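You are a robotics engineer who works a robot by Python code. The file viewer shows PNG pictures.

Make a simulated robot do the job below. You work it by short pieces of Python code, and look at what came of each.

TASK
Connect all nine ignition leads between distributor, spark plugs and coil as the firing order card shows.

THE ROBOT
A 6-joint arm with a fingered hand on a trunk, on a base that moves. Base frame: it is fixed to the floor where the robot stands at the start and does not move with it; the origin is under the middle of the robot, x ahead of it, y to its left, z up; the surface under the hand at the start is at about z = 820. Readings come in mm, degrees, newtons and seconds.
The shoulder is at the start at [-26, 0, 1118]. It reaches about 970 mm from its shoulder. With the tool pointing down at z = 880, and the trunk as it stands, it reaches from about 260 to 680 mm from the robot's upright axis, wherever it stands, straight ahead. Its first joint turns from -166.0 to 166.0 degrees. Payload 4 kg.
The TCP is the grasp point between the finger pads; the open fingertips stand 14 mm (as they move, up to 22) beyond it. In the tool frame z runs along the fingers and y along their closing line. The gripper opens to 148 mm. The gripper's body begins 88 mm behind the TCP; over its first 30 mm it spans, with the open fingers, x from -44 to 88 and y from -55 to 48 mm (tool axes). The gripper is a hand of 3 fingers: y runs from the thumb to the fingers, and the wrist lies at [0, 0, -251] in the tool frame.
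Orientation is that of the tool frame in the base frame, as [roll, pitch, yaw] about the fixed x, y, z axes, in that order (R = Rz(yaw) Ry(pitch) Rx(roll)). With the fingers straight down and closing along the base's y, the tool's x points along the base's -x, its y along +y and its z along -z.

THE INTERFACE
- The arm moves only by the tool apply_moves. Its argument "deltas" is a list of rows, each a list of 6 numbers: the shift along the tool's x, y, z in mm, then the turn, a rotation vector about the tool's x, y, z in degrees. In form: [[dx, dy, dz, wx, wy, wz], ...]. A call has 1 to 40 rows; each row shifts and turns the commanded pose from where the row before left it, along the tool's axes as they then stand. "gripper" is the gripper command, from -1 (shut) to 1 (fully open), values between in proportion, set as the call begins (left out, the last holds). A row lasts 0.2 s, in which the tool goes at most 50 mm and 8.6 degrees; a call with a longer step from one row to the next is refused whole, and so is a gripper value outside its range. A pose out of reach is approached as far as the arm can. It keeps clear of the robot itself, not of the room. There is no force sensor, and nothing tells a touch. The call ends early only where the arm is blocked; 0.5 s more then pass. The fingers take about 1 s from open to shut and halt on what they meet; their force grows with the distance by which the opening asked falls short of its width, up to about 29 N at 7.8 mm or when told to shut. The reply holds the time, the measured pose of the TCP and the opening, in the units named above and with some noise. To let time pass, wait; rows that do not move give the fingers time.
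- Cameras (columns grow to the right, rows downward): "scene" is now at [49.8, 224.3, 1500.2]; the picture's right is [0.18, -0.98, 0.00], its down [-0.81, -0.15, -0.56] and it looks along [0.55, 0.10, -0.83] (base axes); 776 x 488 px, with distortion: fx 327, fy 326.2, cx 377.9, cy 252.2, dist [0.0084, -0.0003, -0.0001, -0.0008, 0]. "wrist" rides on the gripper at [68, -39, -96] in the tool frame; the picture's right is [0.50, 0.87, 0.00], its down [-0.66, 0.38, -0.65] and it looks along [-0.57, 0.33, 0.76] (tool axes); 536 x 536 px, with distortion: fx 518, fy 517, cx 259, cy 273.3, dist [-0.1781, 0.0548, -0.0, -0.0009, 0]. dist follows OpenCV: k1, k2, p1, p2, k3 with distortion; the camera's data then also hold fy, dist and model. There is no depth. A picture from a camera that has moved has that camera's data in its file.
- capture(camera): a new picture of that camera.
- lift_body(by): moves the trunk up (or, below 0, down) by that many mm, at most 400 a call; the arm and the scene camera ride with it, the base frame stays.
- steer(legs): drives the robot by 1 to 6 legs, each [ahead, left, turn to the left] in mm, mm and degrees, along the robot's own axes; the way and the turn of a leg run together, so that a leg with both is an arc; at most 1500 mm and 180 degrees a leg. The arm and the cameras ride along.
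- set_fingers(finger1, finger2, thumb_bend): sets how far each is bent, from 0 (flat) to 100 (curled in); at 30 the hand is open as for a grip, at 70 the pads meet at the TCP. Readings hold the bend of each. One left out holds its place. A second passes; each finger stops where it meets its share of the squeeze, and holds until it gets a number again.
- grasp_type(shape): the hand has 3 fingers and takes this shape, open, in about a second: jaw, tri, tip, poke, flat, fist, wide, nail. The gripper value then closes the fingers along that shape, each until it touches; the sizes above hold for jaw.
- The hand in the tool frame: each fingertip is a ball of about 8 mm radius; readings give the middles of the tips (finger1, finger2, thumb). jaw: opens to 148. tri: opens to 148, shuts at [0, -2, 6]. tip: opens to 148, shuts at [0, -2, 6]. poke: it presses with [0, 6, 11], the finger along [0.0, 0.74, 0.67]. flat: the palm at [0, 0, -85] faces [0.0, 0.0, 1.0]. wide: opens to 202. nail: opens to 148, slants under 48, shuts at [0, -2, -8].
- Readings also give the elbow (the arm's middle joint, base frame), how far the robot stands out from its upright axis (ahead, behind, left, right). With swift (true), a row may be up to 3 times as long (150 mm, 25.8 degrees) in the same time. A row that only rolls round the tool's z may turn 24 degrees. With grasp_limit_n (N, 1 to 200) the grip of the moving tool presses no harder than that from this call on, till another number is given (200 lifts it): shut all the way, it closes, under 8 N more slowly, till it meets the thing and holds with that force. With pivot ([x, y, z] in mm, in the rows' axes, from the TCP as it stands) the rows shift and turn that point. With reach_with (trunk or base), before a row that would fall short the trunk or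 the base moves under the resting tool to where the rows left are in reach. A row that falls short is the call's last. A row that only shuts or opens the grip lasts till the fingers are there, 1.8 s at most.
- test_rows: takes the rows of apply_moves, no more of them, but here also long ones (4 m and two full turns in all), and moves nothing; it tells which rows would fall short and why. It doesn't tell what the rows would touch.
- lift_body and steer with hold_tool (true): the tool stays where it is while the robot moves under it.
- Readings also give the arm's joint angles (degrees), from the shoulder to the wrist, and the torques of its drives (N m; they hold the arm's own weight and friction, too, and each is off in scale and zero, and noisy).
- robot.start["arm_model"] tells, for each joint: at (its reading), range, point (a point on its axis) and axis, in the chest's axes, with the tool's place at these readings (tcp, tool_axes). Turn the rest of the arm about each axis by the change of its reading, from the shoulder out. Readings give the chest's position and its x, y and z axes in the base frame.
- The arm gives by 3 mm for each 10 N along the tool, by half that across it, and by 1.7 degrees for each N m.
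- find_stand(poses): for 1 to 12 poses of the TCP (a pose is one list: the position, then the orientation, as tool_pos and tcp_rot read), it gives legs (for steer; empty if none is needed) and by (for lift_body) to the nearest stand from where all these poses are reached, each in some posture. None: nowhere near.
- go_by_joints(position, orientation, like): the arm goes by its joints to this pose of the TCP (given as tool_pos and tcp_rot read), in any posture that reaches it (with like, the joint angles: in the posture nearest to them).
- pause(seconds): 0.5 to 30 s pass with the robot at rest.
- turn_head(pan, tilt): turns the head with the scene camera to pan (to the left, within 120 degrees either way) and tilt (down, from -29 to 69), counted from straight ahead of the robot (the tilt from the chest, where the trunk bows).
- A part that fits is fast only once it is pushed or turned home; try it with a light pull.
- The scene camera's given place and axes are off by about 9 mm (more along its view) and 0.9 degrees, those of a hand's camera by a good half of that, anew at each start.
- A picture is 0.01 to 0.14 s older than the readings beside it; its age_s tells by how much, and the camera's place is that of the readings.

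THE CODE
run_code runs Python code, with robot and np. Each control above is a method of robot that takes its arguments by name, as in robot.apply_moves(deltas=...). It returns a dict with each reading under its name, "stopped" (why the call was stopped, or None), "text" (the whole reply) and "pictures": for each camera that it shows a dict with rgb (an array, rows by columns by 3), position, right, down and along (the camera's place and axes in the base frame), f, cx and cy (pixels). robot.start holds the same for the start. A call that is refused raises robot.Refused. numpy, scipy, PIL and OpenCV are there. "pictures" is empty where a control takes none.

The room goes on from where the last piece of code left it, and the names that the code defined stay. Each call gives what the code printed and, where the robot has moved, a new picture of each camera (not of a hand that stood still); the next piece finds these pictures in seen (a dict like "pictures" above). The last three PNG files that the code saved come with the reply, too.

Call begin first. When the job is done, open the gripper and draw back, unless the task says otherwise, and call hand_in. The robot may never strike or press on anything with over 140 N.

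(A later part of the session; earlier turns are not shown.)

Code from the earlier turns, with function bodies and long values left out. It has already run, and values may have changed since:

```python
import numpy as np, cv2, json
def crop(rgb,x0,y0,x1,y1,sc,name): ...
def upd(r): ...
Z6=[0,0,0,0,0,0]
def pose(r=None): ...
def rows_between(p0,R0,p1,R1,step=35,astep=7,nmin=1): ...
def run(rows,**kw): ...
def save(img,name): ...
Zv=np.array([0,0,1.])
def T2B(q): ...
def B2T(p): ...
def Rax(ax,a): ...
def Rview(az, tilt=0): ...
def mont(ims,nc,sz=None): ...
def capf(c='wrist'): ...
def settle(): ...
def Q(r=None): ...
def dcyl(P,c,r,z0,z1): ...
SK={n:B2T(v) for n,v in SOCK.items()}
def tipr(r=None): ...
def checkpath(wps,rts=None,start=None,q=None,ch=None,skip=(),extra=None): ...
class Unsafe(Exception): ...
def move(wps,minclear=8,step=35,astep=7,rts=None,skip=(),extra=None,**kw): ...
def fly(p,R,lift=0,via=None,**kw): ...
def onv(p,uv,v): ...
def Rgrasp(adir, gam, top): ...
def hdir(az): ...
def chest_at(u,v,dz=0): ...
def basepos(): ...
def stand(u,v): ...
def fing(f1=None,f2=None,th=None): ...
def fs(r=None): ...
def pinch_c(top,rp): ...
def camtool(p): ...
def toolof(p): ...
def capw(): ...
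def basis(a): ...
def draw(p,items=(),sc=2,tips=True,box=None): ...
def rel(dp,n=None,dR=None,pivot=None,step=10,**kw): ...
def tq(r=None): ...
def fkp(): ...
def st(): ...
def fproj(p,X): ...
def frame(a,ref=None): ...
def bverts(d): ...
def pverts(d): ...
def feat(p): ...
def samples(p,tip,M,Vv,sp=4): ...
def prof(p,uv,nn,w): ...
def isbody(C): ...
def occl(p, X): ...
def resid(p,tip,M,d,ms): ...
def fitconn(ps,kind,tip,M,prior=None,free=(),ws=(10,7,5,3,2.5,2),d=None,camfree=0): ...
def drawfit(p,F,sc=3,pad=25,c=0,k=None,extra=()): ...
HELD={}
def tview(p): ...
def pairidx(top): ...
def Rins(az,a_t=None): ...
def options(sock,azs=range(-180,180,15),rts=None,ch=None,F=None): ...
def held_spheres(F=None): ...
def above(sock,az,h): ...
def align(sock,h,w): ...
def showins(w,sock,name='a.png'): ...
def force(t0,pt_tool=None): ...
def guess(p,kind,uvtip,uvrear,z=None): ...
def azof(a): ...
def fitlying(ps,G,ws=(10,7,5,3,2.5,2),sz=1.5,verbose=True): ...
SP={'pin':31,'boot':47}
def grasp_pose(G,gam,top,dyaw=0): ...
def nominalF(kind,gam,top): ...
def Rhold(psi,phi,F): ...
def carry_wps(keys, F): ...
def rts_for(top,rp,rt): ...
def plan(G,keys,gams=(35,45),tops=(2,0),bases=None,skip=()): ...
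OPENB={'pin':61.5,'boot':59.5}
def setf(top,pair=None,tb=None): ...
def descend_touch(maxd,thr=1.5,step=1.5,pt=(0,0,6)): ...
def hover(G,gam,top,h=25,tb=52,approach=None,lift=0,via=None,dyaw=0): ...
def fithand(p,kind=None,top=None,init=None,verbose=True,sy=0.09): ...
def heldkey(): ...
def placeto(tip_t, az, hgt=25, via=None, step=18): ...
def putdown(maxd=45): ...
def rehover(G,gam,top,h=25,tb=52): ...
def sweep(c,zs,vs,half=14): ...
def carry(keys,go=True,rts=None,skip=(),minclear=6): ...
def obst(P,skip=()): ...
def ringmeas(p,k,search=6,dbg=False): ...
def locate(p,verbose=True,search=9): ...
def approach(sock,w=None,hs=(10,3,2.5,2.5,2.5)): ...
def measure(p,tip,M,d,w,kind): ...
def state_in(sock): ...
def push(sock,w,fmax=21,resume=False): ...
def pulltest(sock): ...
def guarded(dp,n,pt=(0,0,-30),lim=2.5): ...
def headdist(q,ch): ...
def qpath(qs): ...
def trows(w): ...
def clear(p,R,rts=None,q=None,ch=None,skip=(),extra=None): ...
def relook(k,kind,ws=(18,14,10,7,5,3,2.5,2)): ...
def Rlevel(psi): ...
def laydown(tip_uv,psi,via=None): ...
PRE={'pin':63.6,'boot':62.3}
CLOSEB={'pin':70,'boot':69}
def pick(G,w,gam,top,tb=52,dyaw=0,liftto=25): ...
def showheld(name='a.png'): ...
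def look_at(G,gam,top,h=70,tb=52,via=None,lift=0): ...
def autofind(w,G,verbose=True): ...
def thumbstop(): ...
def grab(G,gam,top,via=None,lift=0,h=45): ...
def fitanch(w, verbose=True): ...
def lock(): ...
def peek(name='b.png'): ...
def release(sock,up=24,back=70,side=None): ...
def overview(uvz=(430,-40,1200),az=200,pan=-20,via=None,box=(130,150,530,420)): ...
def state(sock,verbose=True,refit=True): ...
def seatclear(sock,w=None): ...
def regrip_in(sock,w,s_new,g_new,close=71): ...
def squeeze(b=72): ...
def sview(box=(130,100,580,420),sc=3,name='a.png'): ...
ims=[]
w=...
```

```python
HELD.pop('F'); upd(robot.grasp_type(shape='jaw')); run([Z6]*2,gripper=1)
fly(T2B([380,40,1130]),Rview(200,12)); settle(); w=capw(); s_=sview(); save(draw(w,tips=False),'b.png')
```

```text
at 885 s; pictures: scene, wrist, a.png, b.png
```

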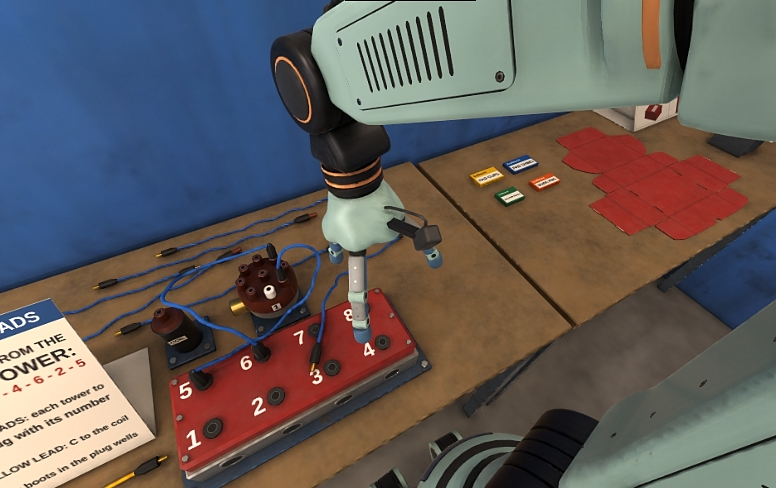

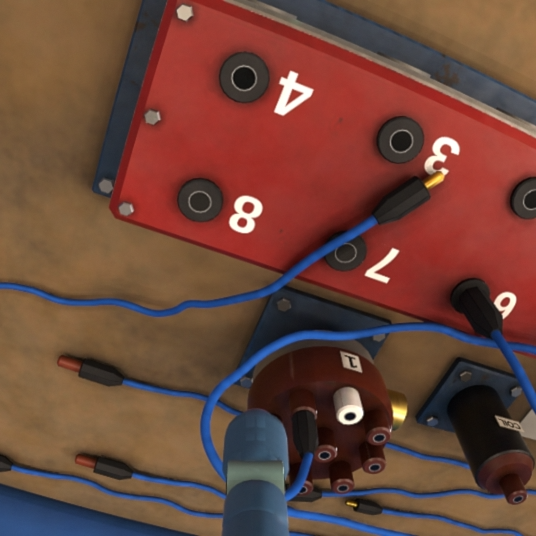

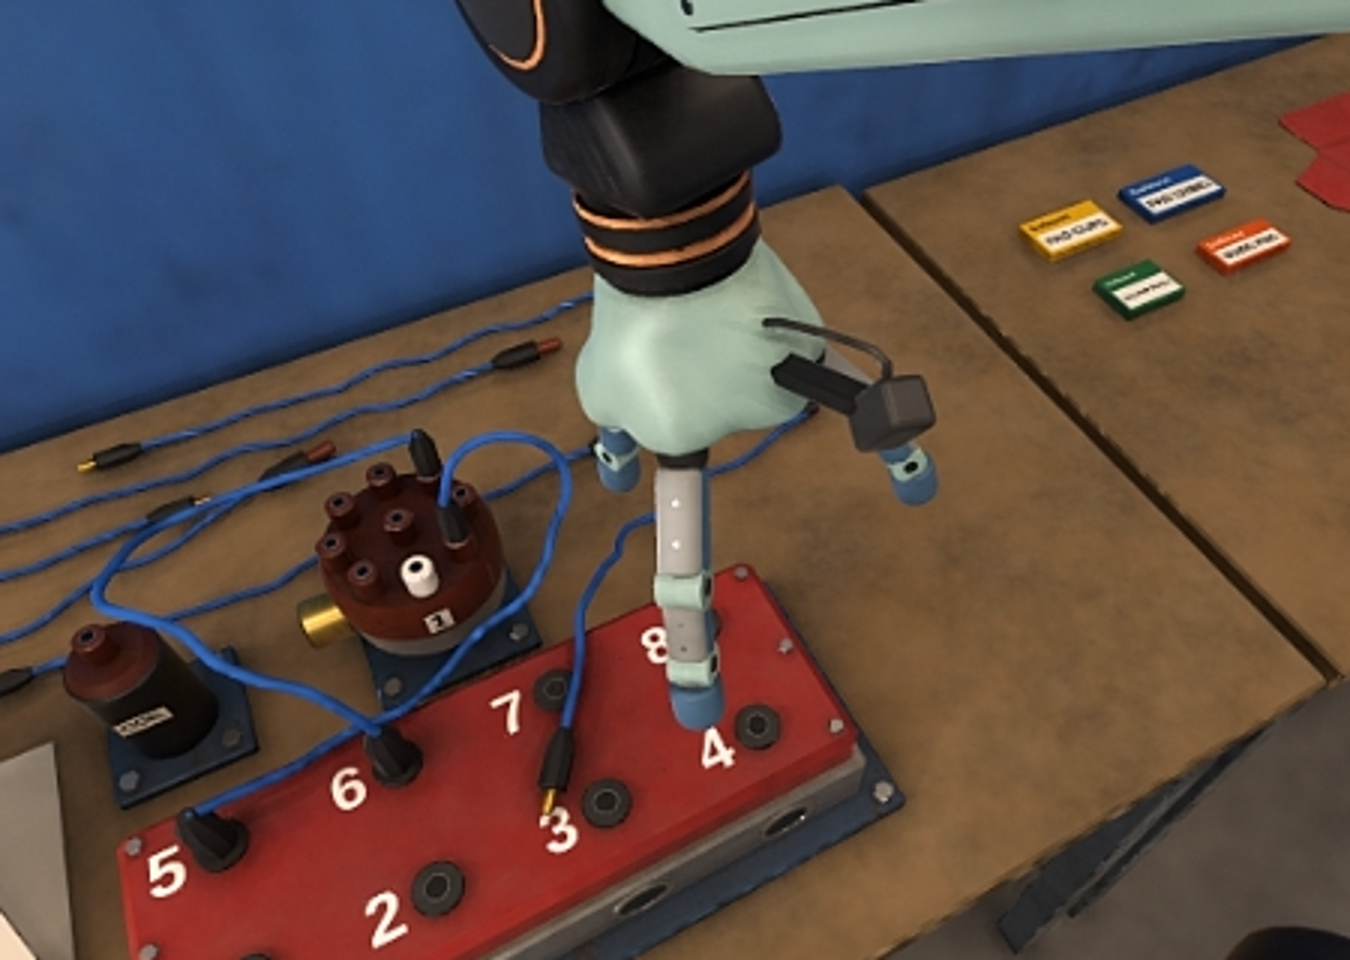

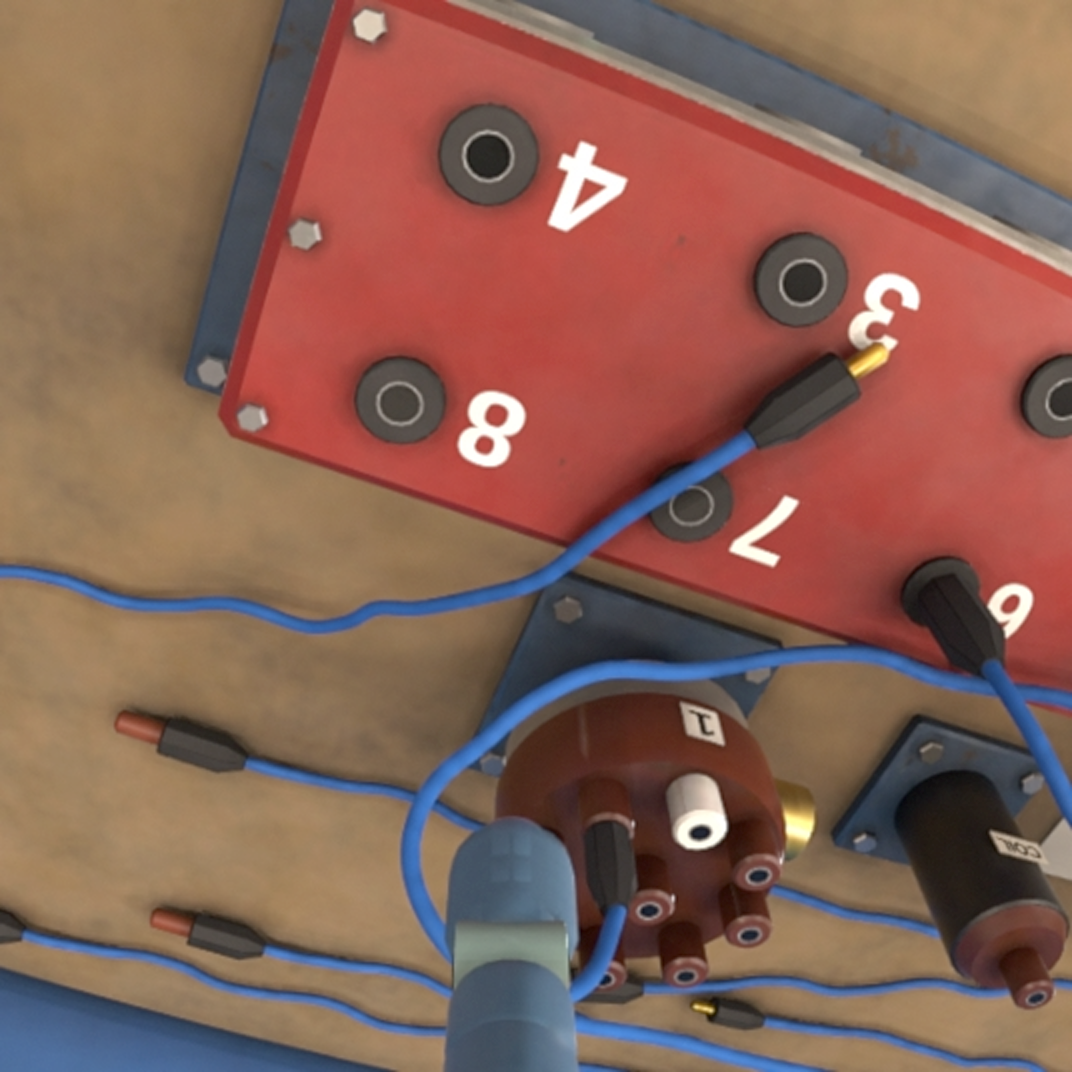

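```python
G=guess(w,'pin',(444,174),(375,219),z=927.5); G=fitlying([w],G,ws=(6,4,3,2,2),sz=2.5)
def pick(G,w,gam,top,tb=52,dyaw=0,liftto=25):
    kind=G['kind']; p,R=grasp_pose(G,gam,top,dyaw); setf(top,OPENB[kind],None)
    dR=R@w['cR'].T; d=p-w['cp']; c=checkpath([(pose()[0]+d,R)],skip=('table','engine') if G['z']>900 else ('table',)); print(c['clear']); assert c['clear'][0]>-1,c
    h0=6.5
    rel(d+Zv*max(h0,-d[2]-6),dR=dR); rel(Zv*(h0-max(h0,-d[2]-6)),step=5); settle()
    v=[PRE[kind]]*3; v[top]=None; fing(*v); settle(); r0=tipr()[pairidx(top)]
    dd,Fo,t0=descend_touch(14,thr=0.9,step=1.0); print('pre',r0,'touch after',dd,Fo,tipr()[pairidx(top)])
    if dd is None: raise Unsafe('no touch')
    if Fo[2]>1.5: rel([0,0,float(min(1,(Fo[2]-1)/2.2))]); settle()
    v=[CLOSEB[kind]]*3; v[top]=None; fing(*v); settle()
    HELD.clear(); HELD.update(kind=kind,top=top,s=SP[kind]+1,g=gam-2)
    rel([0,0,6],n=3); v=[72 if kind=='pin' else 70.5]*3; v[top]=None; fing(*v); rel([0,0,liftto-6],step=8); settle()
    w=capw(); HELD['F']=fithand(w); fs(); return w
def Rhold(psi,phi,F,rho=0): return Rax(np.cross(hdir(psi),Zv),90-phi)@Rins(psi+rho,F['a'])
def K4(k): return np.r_[k[0],k[1],k[2],k[3] if len(k)>3 else 0]
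def carry_wps(keys,F):
    out=[]
    for k0,k1 in zip(keys[:-1],keys[1:]):
        x0=K4(k0);x1=K4(k1); n=int(max(1,np.ceil(np.linalg.norm(x1[:3]-x0[:3])/22),np.ceil(np.abs(x1[3:]-x0[3:]).sum()/6.5)))
        for k in range(1,n+1):
            x=x0+(x1-x0)*k/n; R=Rhold(x[3],x[4],F,x[5]); out.append((T2B(x[:3])-R@F['tip'],R))
    return out
def curkey(psi_ref):
    p,R=pose(); F=HELD['F']; a=R@F['a']; phi=float(np.degrees(np.arcsin(np.clip(-a[2],-1,1))))
    psi=azof(a) if phi<80 else psi_ref; psi+=360*round((psi_ref-psi)/360)
    R90=Rax(np.cross(hdir(psi),Zv),phi-90)@R; rho=(azof(-R90[:,2])-psi+180)%360-180
    return (B2T(p+R@F['tip']),psi,phi,rho)
def carry(keys,go=True,rts=None,skip=(),minclear=6,step=25):
    k0=curkey(keys[0][1]); F=HELD['F']; p,R=pose(); w=carry_wps([k0]+keys,F)
    c=checkpath(w,rts=rts,extra=held_spheres(),skip=skip); print(c)
    rows=[];p0,R0=p,R
    for p1,R1 in w[2::3]+[w[-1]]: rows+=rows_between(p0,R0,p1,R1,300,90); p0,R0=p1,R1
    t=robot.test_rows(deltas=rows[:40])['text'].split('\n')[0][:300]; print(t)
    if go:
        if not t.startswith('every'): raise Unsafe(t)
        move(w,step=step,astep=7,extra=held_spheres(),rts=rts,skip=skip,minclear=minclear); settle()
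kt1=[([400,150,1000],135,0,20),([450,170,1080],120,10,60),([520,185,1080],110,50,70),([555,182,1010],110,85,70),(SK['t1']+[0,0,22],110,90,70)]
plan(G,kt1,gams=(36,42),bases=[(115,0),(60,0),(60,100),(0,100)],skip=('engine',))
```

```text
pin tip [383.78 165.85 927.34] az 146.8 pitch -1.2 roll -13 n 43 38 rms 0.63
(115, 0) 36 2 pick [ -4.  35. 106.  29.  80.  19.] (-2.3, 'engine', 0) | carry True 16.7 (11.6, 'w3', 8) 17.1 [-30.   7. 129. -81.  21. 103.]
(115, 0) 36 0 pick [  -4.   35.  106.   29.   80. -101.] (-2.3, 'engine', 16) | carry True 14.6 (11.6, 'w3', 16) 17.1 [-30.   7. 129. -81.  21. -17.]
(115, 0) 42 2 pick [ -5.  32. 109.  28.  74.  20.] (-2.0, 'engine', 0) | carry True 12.2 (11.6, 'w3', 8) 37.2 [ -32.    8.  133. -104.   25.  127.]
(115, 0) 42 0 pick [  -5.   32.  109.   28.   74. -100.] (-2.0, 'engine', 16) | carry True 11.4 (11.6, 'w3', 16) 37.2 [ -32.    8.  133. -104.   25.    7.]
(60, 0) 36 2 pick [-3. 41. 93. 29. 86. 22.] (-2.3, 'engine', 0) | carry True 25.2 (11.6, 'w3', 8) 14.5 [-26.  13. 120. -72.  19.  91.]
(60, 0) 36 0 pick [ -3.  41.  93.  29.  86. -98.] (-2.3, 'engine', 16) | carry True 18.3 (11.6, 'w3', 16) 14.5 [-26.  13. 120. -72.  19. -29.]
(60, 0) 42 2 pick [-4. 37. 96. 27. 81. 23.] (-2.0, 'engine', 0) | carry True 21.5 (11.6, 'w3', 8) 29.5 [ -27.   13.  125. -100.   21.  119.]
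(60, 0) 42 0 pick [ -4.  37.  96.  27.  81. -97.] (-2.0, 'engine', 16) | carry True 14.3 (11.6, 'w3', 16) 29.5 [ -27.   13.  125. -100.   21.   -1.]
(60, 100) 36 2 pick [ 7. 41. 92. 22. 90. 15.] (-2.3, 'engine', 0) | carry True 20.7 (11.6, 'w3', 8) 21.3 [-12.   8. 126. -77.   9.  86.]
(60, 100) 36 0 pick [   7.   41.   92.   22.   90. -105.] (-2.3, 'engine', 16) | carry True 13.2 (11.6, 'w3', 16) 21.3 [-12.   8. 126. -77.   9. -34.]
(60, 100) 42 2 pick [ 6. 37. 96. 21. 84. 16.] (-2.0, 'engine', 0) | carry True 16.3 (11.6, 'w3', 8) 79.5 [ -13.    8.  131. -130.   13.  139.]
(60, 100) 42 0 pick [   6.   37.   96.   21.   84. -104.] (-2.0, 'engine', 16) | carry True 6.6 (11.6, 'w3', 16) 79.5 [ -13.    8.  131. -130.   13.   19.]
(0, 100) 36 2 pick [ 6. 48. 76. 22. 98. 19.] (-2.3, 'engine', 0) | carry True 13.8 (11.6, 'w3', 8) 14.5 [-10.  15. 115. -50.  10.  57.]
(0, 100) 36 0 pick [   6.   48.   76.   22.   98. -101.] (-2.3, 'engine', 16) | carry True 13.8 (11.6, 'w3', 16) 14.5 [-10.  15. 115. -50.  10. -63.]
(0, 100) 42 2 pick [ 6. 44. 81. 21. 91. 19.] (-2.0, 'engine', 0) | carry True 20.0 (11.6, 'w3', 8) 51.0 [ -11.   15.  120. -115.    9.  123.]
(0, 100) 42 0 pick [   6.   44.   81.   21.   91. -101.] (-2.0, 'engine', 16) | carry True 12.3 (11.6, 'w3', 16) 51.0 [ -11.   15.  120. -115.    9.    3.]
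at 885 s; pictures: none, as the robot has not moved
```

```python
import inspect
s_=capf('scene'); crop(s_['rgb'],130,100,580,420,3,'a.png'); w=capw(); save(w['rgb'],'b.png'); print(B2T(pose()[0]),Q(),basepos())
```

```text
[ 380.04   41.49 1129.6 ] [-11.1 -10.  118.3  -3.4  76.1 -67.3] (array([115.56,  -2.35]), 0.3999999999999986)
at 885 s; pictures: a.png, b.png
```

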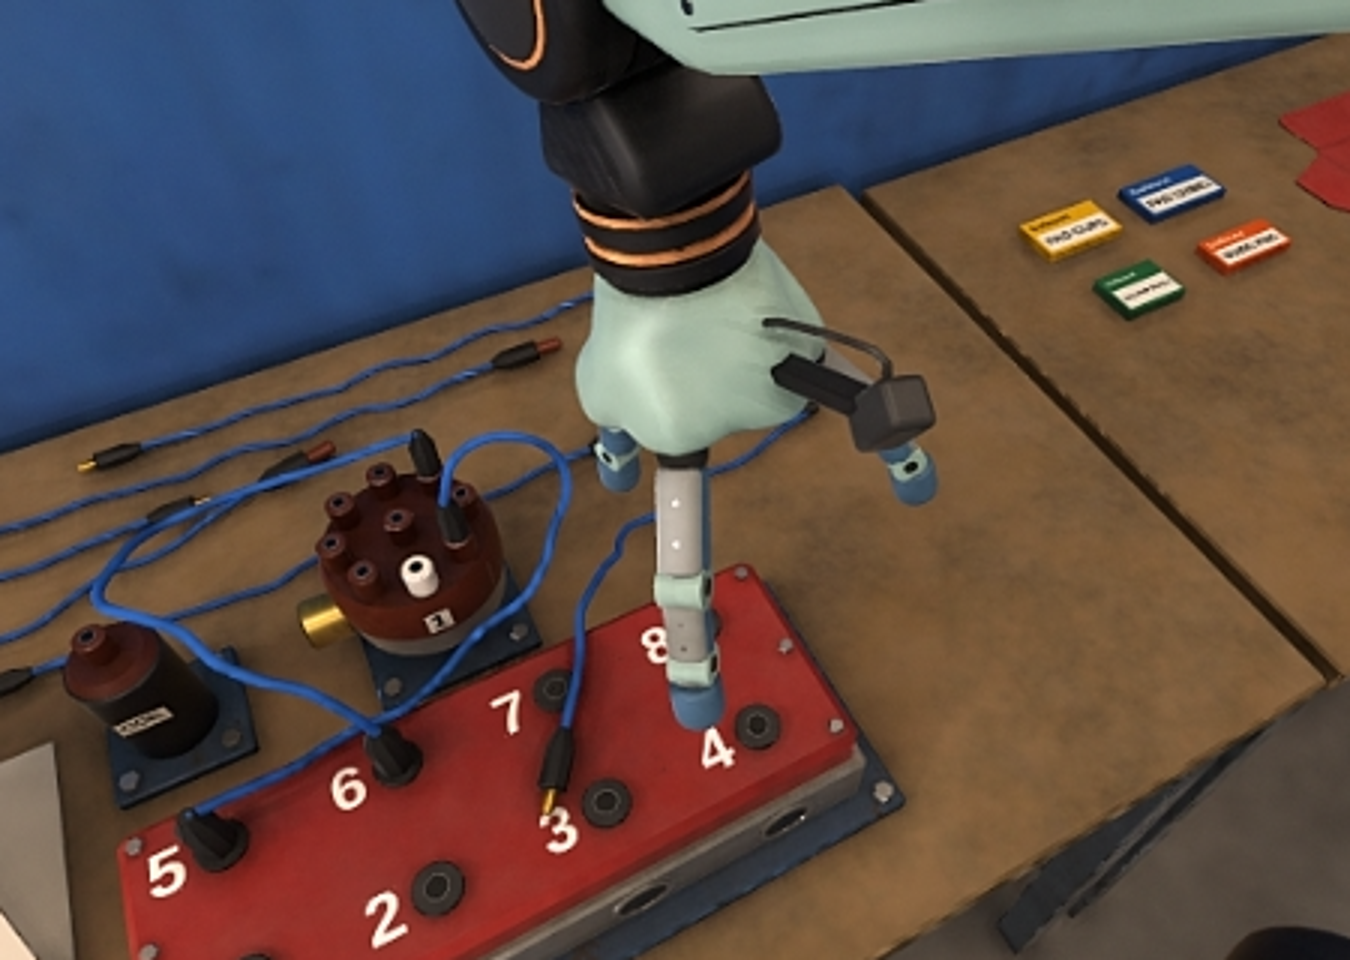

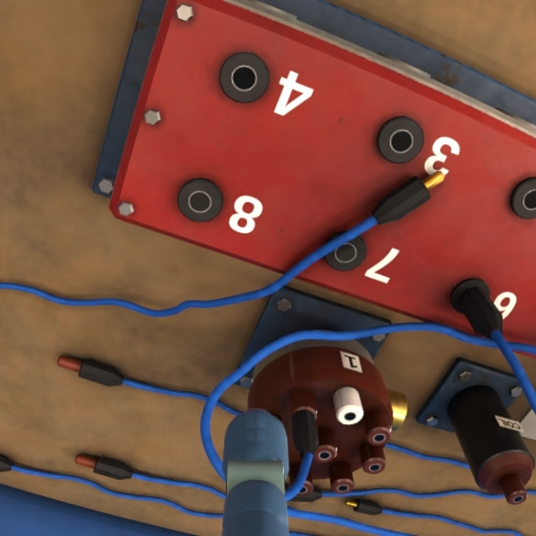

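```python
for rho in (40,55):
    kt1=[([400,150,1000],135,0,10),([450,170,1070],120,10,rho-10),([520,185,1070],110,50,rho),([555,182,1010],110,85,rho),(SK['t1']+[0,0,22],110,90,rho)]
    print('rho',rho); plan(G,kt1,gams=(36,),tops=(2,0),bases=[(115,0),(60,0),(60,100),(0,50)])
```

```text
rho 40
(115, 0) 36 2 pick [ -4.  35. 106.  29.  80.  19.] (-2.3, 'engine', 0) | carry True 25.6 (11.6, 'w3', 8) 7.8 [-38.  15. 118. -62.  44. 115.]
(115, 0) 36 0 pick [  -4.   35.  106.   29.   80. -101.] (-2.3, 'engine', 16) | carry True 25.6 (11.6, 'w3', 16) 7.8 [-38.  15. 118. -62.  44.  -5.]
(60, 0) 36 2 pick [-3. 41. 93. 29. 86. 22.] (-2.3, 'engine', 0) | carry True 25.2 (11.6, 'w3', 8) 6.9 [-34.  20. 109. -59.  43. 108.]
(60, 0) 36 0 pick [ -3.  41.  93.  29.  86. -98.] (-2.3, 'engine', 16) | carry True 25.2 (11.6, 'w3', 16) 6.9 [-34.  20. 109. -59.  43. -12.]
(60, 100) 36 2 pick [ 7. 41. 92. 22. 90. 15.] (-2.3, 'engine', 0) | carry True 21.4 (11.6, 'w3', 8) 7.7 [-22.  14. 118. -65.  34. 105.]
(60, 100) 36 0 pick [   7.   41.   92.   22.   90. -105.] (-2.3, 'engine', 16) | carry True 21.4 (11.6, 'w3', 16) 7.7 [-22.  14. 118. -65.  34. -15.]
(0, 50) 36 2 pick [ 2. 48. 77. 26. 96. 23.] (-2.3, 'engine', 0) | carry True 15.9 (11.6, 'w3', 8) 6.2 [-25.  23. 103. -57.  39.  98.]
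(0, 50) 36 0 pick [  2.  48.  77.  26.  96. -97.] (-2.3, 'engine', 16) | carry True 15.9 (11.6, 'w3', 16) 6.2 [-25.  23. 103. -57.  39. -22.]
rho 55
(115, 0) 36 2 pick [ -4.  35. 106.  29.  80.  19.] (-2.3, 'engine', 0) | carry True 20.0 (11.6, 'w3', 8) 10.1 [-35.  11. 125. -71.  33. 109.]
(115, 0) 36 0 pick [  -4.   35.  106.   29.   80. -101.] (-2.3, 'engine', 16) | carry True 20.0 (11.6, 'w3', 16) 10.1 [-35.  11. 125. -71.  33. -11.]
(60, 0) 36 2 pick [-3. 41. 93. 29. 86. 22.] (-2.3, 'engine', 0) | carry True 25.2 (11.6, 'w3', 8) 9.1 [-31.  16. 116. -66.  32. 100.]
(60, 0) 36 0 pick [ -3.  41.  93.  29.  86. -98.] (-2.3, 'engine', 16) | carry True 25.2 (11.6, 'w3', 16) 9.1 [-31.  16. 116. -66.  32. -20.]
(60, 100) 36 2 pick [ 7. 41. 92. 22. 90. 15.] (-2.3, 'engine', 0) | carry True 21.4 (11.6, 'w3', 8) 12.2 [-18.  10. 123. -73.  22.  98.]
(60, 100) 36 0 pick [   7.   41.   92.   22.   90. -105.] (-2.3, 'engine', 16) | carry True 21.4 (11.6, 'w3', 16) 12.2 [-18.  10. 123. -73.  22. -22.]
(0, 50) 36 2 pick [ 2. 48. 77. 26. 96. 23.] (-2.3, 'engine', 0) | carry True 15.9 (11.6, 'w3', 8) 8.9 [-22.  19. 109. -61.  27.  88.]
(0, 50) 36 0 pick [  2.  48.  77.  26.  96. -97.] (-2.3, 'engine', 16) | carry True 15.9 (11.6, 'w3', 16) 8.9 [-22.  19. 109. -61.  27. -32.]
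at 885 s; pictures: none, as the robot has not moved
```

```python
w=look_at(G,36,2,h=85); p,R=grasp_pose(G,36,2); move([(p+Zv*45,R)],step=15,minclear=2); settle(); w=capw()
G=autofind(w,G); i1=drawfit(w,G,k=0)
G,w=rehover(G,36,2); i2=drawfit(w,G,k=0); save(mont([i1,i2],2),'a.png')
```

```text
pin tip [384.32 164.41 923.87] az 145.7 pitch -5.8 roll 0 n 99 96 rms 0.32
pin tip [384.64 164.32 923.96] az 145.6 pitch -5.7 roll 2 n 91 89 rms 0.28
at 896 s; pictures: scene, wrist, a.png
```

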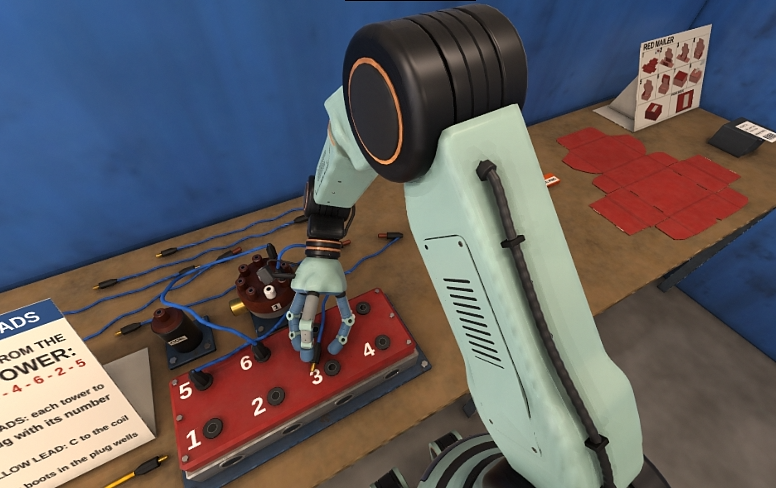

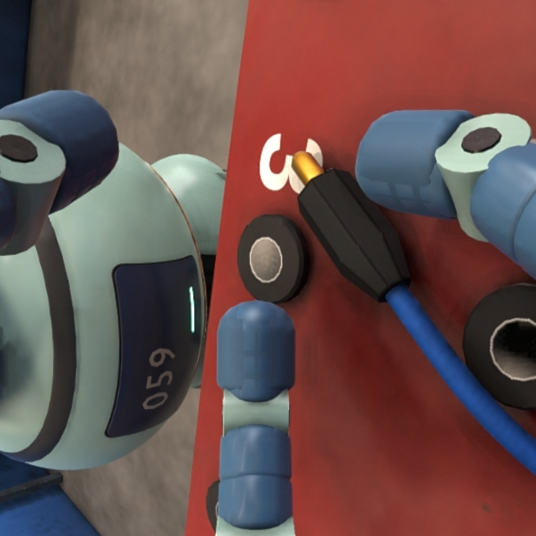

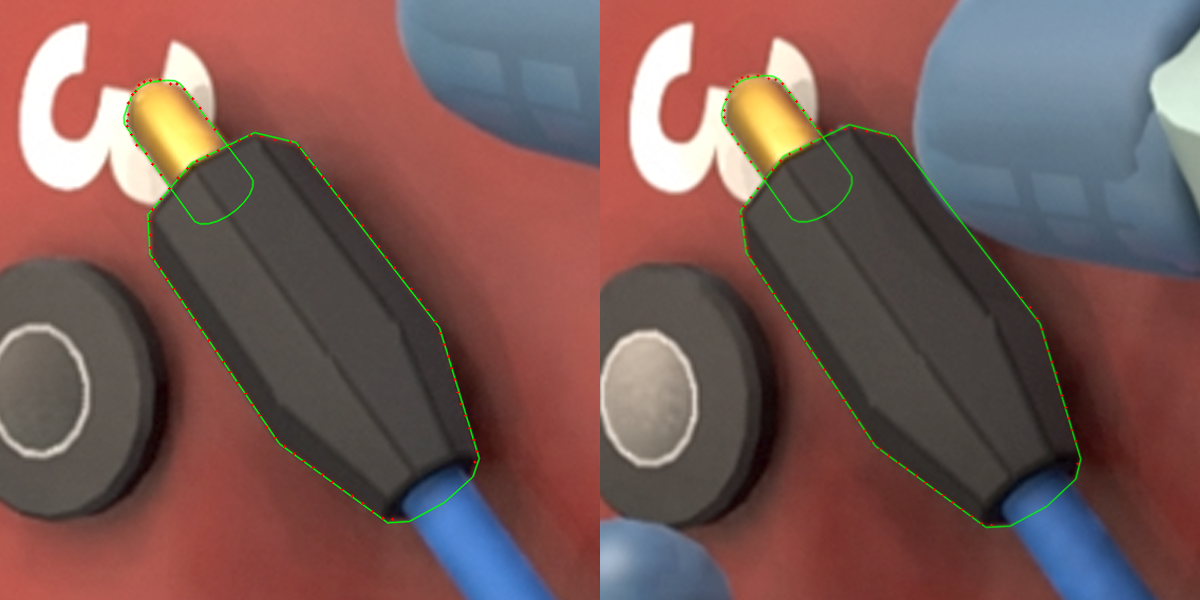

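```python
w=pick(G,w,36,2); i1=showheld(None); print(heldkey()); lock(); save(mont([i1,showheld(None)],2),'a.png')
```

```text
(2.3, 'w3', 8)
pre [19.95 20.21] touch after 10.0 [-0.64 -0.    4.86] [21.2  20.85]
in hand: tip [  0.05 -16.23  34.47] gam 35.9 yaw 0.3 s 33.7 off [-0.38  0.36] n 93 84 rms 0.43
bend [66.0, 67.0, 52.0] r [14.   13.41 40.8 ] z [7.2 6.8 5.7] side [-4.16  4.17  0.  ] gap 31.5
(array([379.22, 170.26, 957.97]), 144.96977917089134, 0.06223318276574913)
thumb 66.1
anchored: tip moved [0.11 0.54 0.18] gam 35.4 60 55 rms 0.39
at 919 s; pictures: scene, wrist, a.png
```

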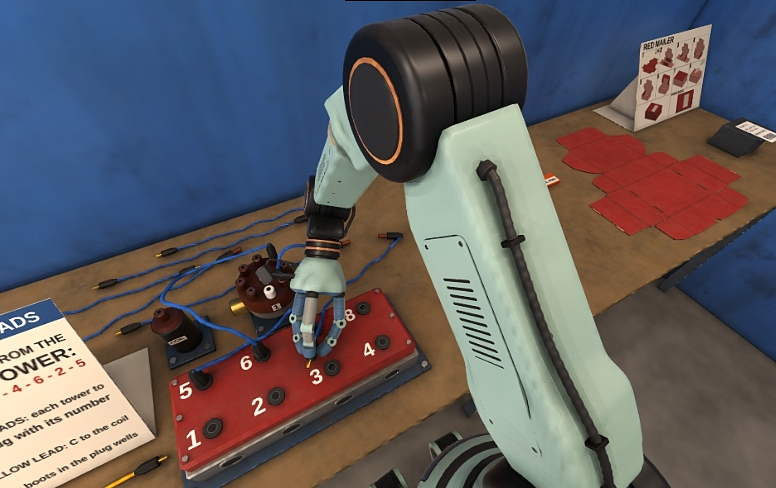

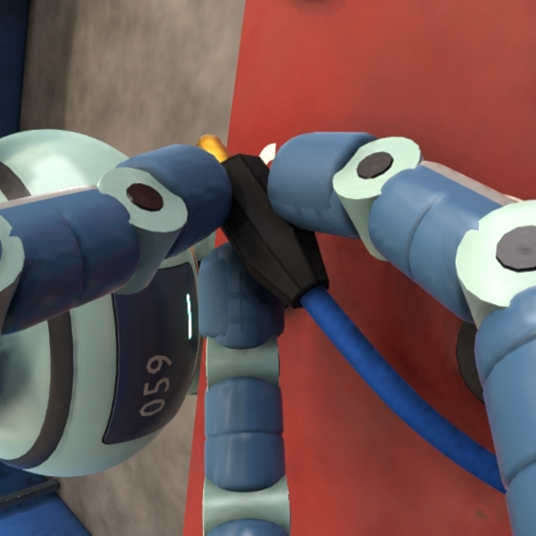

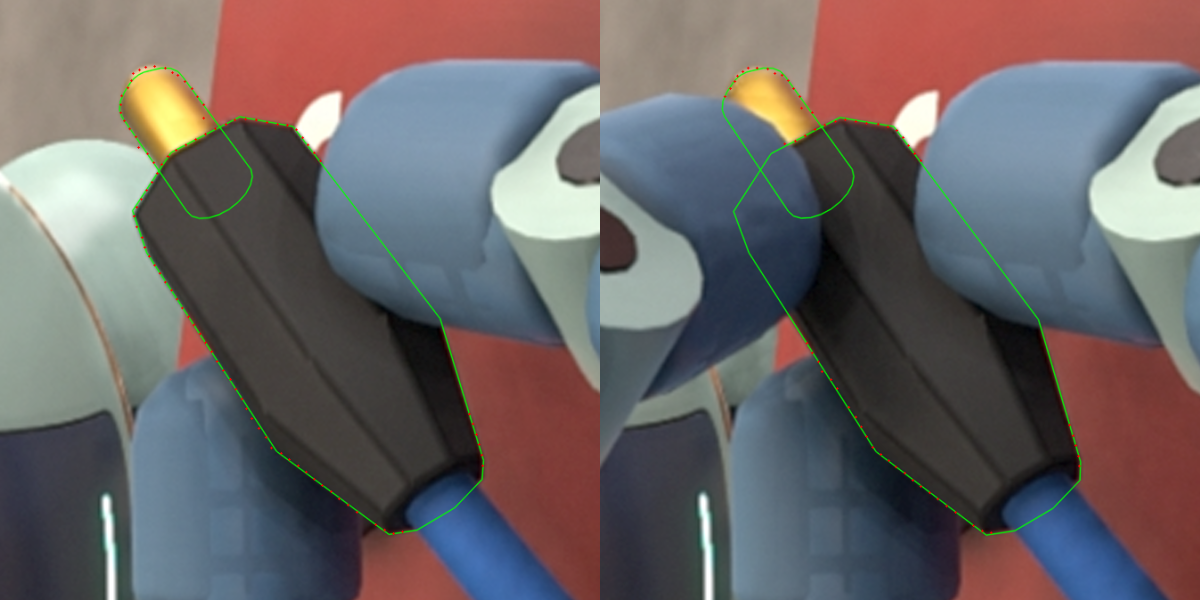

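```python
rho=40
kt1=[([400,160,1000],135,0,10),([450,170,1070],120,10,rho-10),([520,185,1070],110,50,rho),([555,182,1010],110,85,rho),(SK['t1']+[0,0,22],110,90,rho)]
carry(kt1[:2]); w=peek('b.png'); carry(kt1[2:3]); w=peek('c.png'); sview()
```

```text
{'ok': True, 'qm': 27.1, 'clear': (36.7, 'w3', 8), 'q': array([  8.35,   8.49, 119.9 ,  52.42,  72.38,   3.1 ]), 'dq': np.float64(2.4)}
every row is in reach
anchored: tip moved [ 0.46 -0.24 -0.59] gam 37.3 57 46 rms 0.76
{'ok': True, 'qm': 25.5, 'clear': (49.8, 'head', -1), 'q': array([-16.08,  -4.29, 120.12,  14.69,  34.79,  42.07]), 'dq': np.float64(8.6)}
every row is in reach
anchored: tip moved [-0.35 -0.82 -1.37] gam 40.5 57 43 rms 0.84
at 941 s; pictures: scene, wrist, b.png, c.png, a.png
```

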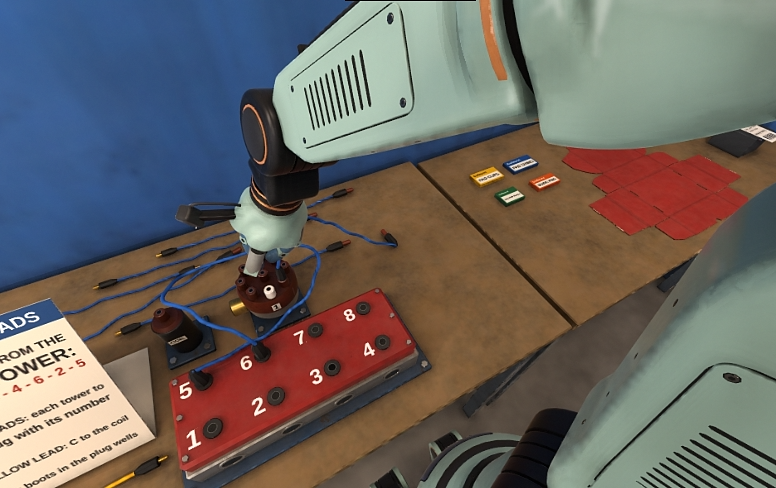

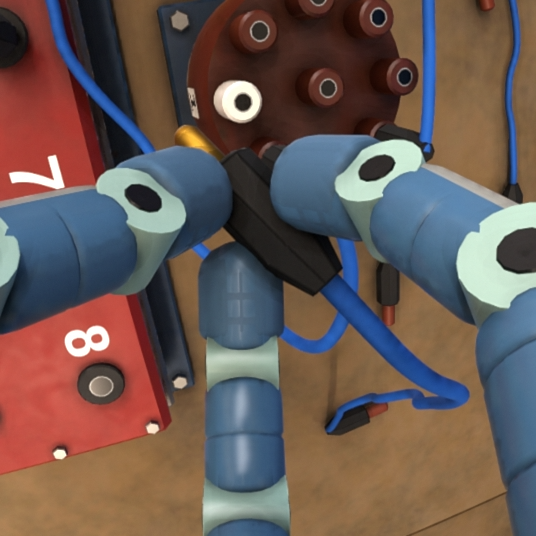

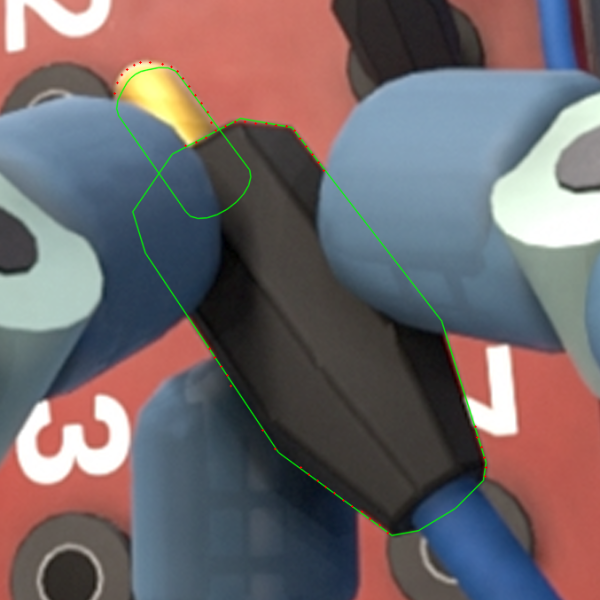

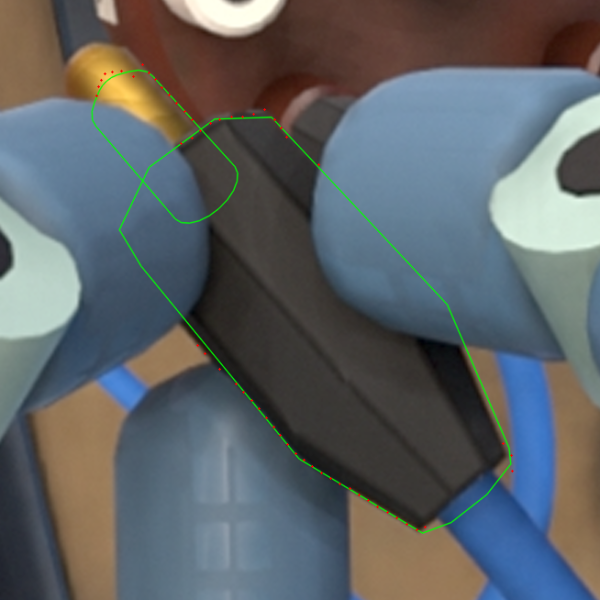

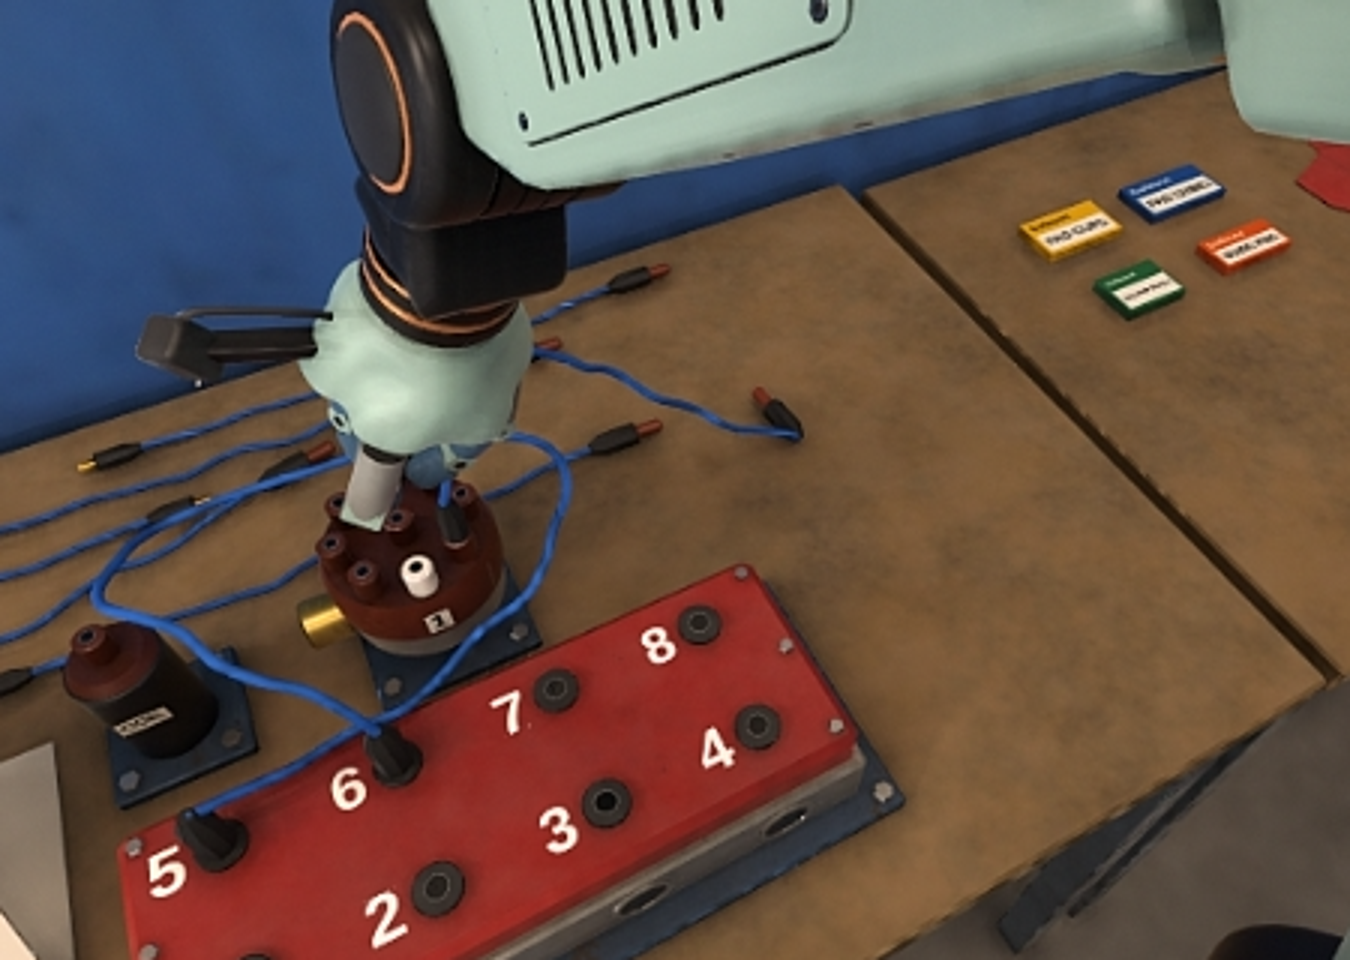

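```python
w=capw(); HELD['g']=46; HELD['s']=35; F=fithand(w); HELD['F']=F; showheld('a.png'); fs(); print(curkey(110))
```

```text
in hand: tip [  3.   -23.54  28.05] gam 59.5 yaw 4.5 s 34.3 off [0.65 4.49] n 41 34 rms 0.65
bend [66.0, 66.0, 66.0] r [13.43 13.41 14.9 ] z [6.9 6.8 5.3] side [-3.14  4.17 -0.8 ] gap 8.9
(array([ 516.57,  191.28, 1074.57]), 123.4719832016447, 30.280530473218047, 28.954128518380514)
at 943 s; pictures: a.png
```

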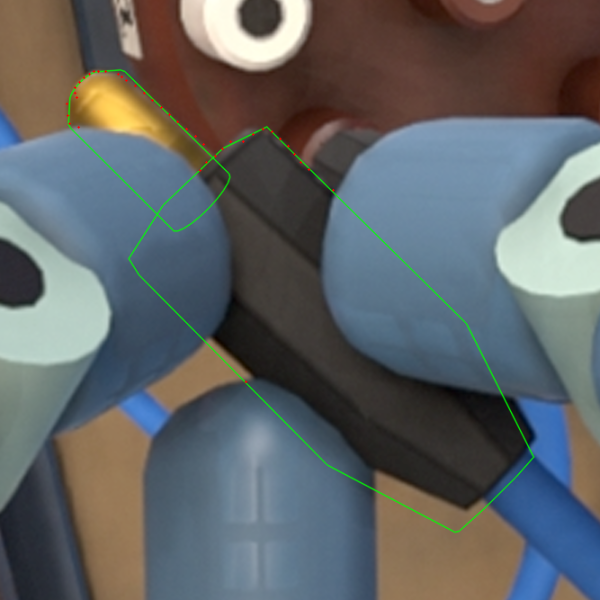

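```python
k=curkey(110); print(k)
carry([([480,175,1040],130,0,10)],step=25); w=capw(); HELD['g']=60; HELD['F']=fithand(w); showheld('a.png'); fs(); print(curkey(130))
```

```text
(array([ 516.57,  191.28, 1074.57]), 123.4719832016447, 30.280530473218047, 28.954128518380514)
{'ok': True, 'qm': 28.2, 'clear': (50.9, 'head', -1), 'q': array([ -2.98,  13.65, 107.07,  32.1 ,  66.94,  28.39]), 'dq': np.float64(4.8)}
every row is in reach
in hand: tip [  1.14 -22.31  29.98] gam 59.9 yaw 0.9 s 34.6 off [0.23 6.55] n 53 48 rms 0.59
bend [67.0, 67.0, 66.0] r [12.62 12.52 15.5 ] z [6.7 7.2 6.3] side [-2.55  1.92 -0.8 ] gap 8.4
(array([ 477.96,  175.27, 1038.39]), 133.68765872779701, 0.11904624152855867, 12.202278583124382)
at 946 s; pictures: scene, wrist, a.png
```

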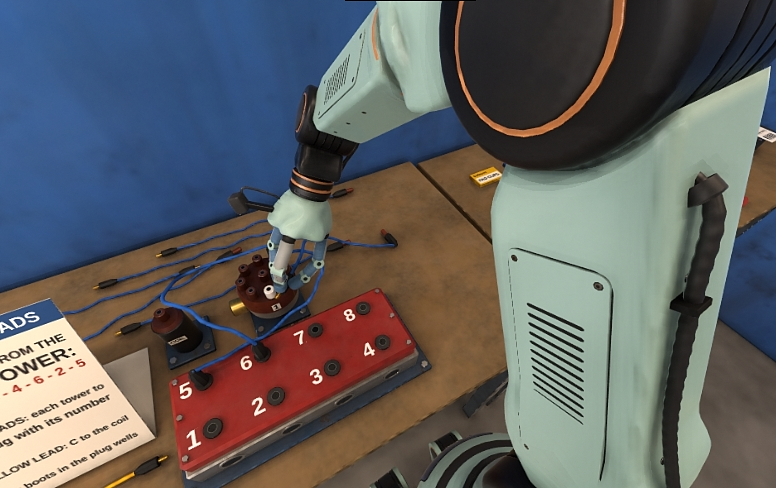

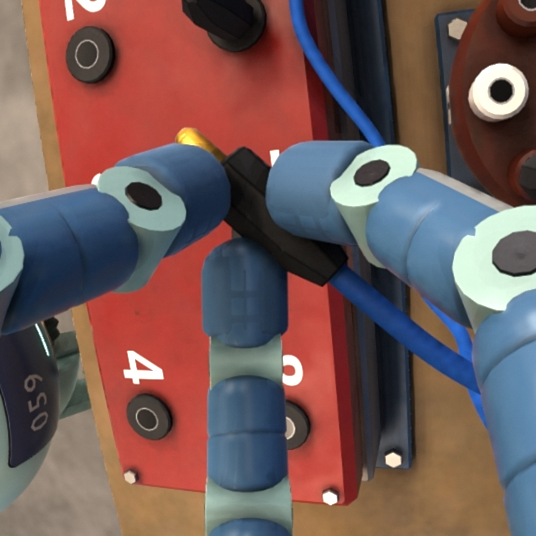

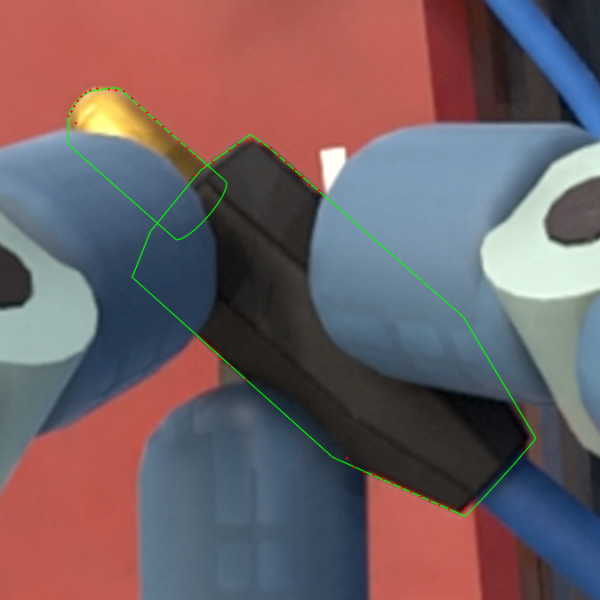

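```python
F=HELD['F']; k0=curkey(130); w_=carry_wps([k0,([415,185,975],125,0,3),([395,195,940],120,0,0)],F)
c=checkpath(w_,extra=held_spheres()); print(c)
move(w_[1::2]+[w_[-1]],step=40,astep=8,minclear=2); w=capw(); fs(); HELD['F']=fithand(w,init=F); showheld('a.png'); print(curkey(130))
```

```text
{'ok': True, 'qm': 21.2, 'clear': (11.7, 'engine', 45), 'q': array([ -8.4 ,  14.84, 125.77,  36.3 ,  49.4 ,  39.41]), 'dq': np.float64(1.7)}
bend [67.0, 67.0, 66.0] r [12.62 12.52 15.5 ] z [6.7 7.2 6.3] side [-2.55  1.92 -0.8 ] gap 7.9
in hand: tip [ -1.03 -21.89  30.36] gam 61.3 yaw -3.0 s 34.3 off [0.36 7.96] n 49 44 rms 0.53
(array([392.21, 192.81, 938.2 ]), 123.95128228565682, -0.9035789936032684, 2.211320306621815)
at 948 s; pictures: scene, wrist, a.png
```

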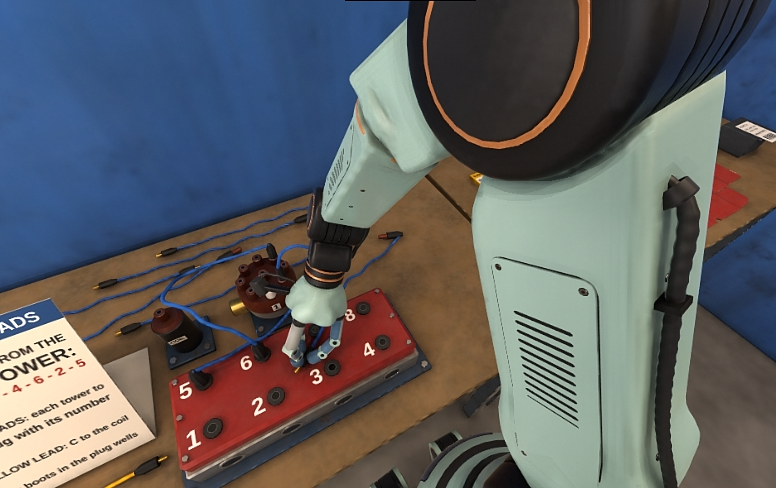

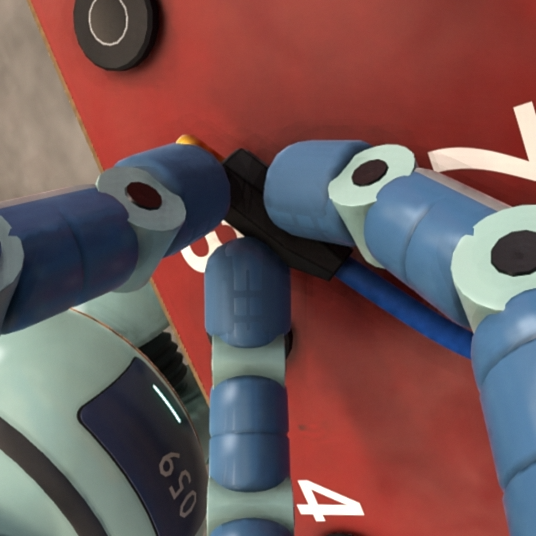

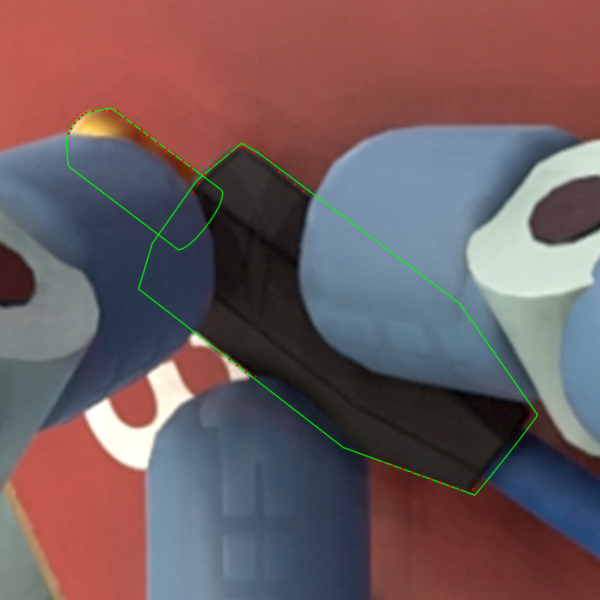

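```python
rel([0,0,-8],n=2); k=heldkey(); fing(59,59,58); rel([0,0,6],n=2); rel([0,0,22],step=8); settle(); HELD.pop('F'); setf(2,58,52); settle()
w=capw(); G=dict(kind='pin',tip=T2B([k[0][0],k[0][1],927.5]),a=hdir(k[1]),z=927.5); G=autofind(w,G); save(drawfit(w,G,k=0),'b.png'); sview()
```

```text
pin tip [389.34 186.99 925.07] az 131.3 pitch -6.5 roll 1 n 96 88 rms 0.48
at 954 s; pictures: scene, wrist, b.png, a.png
```

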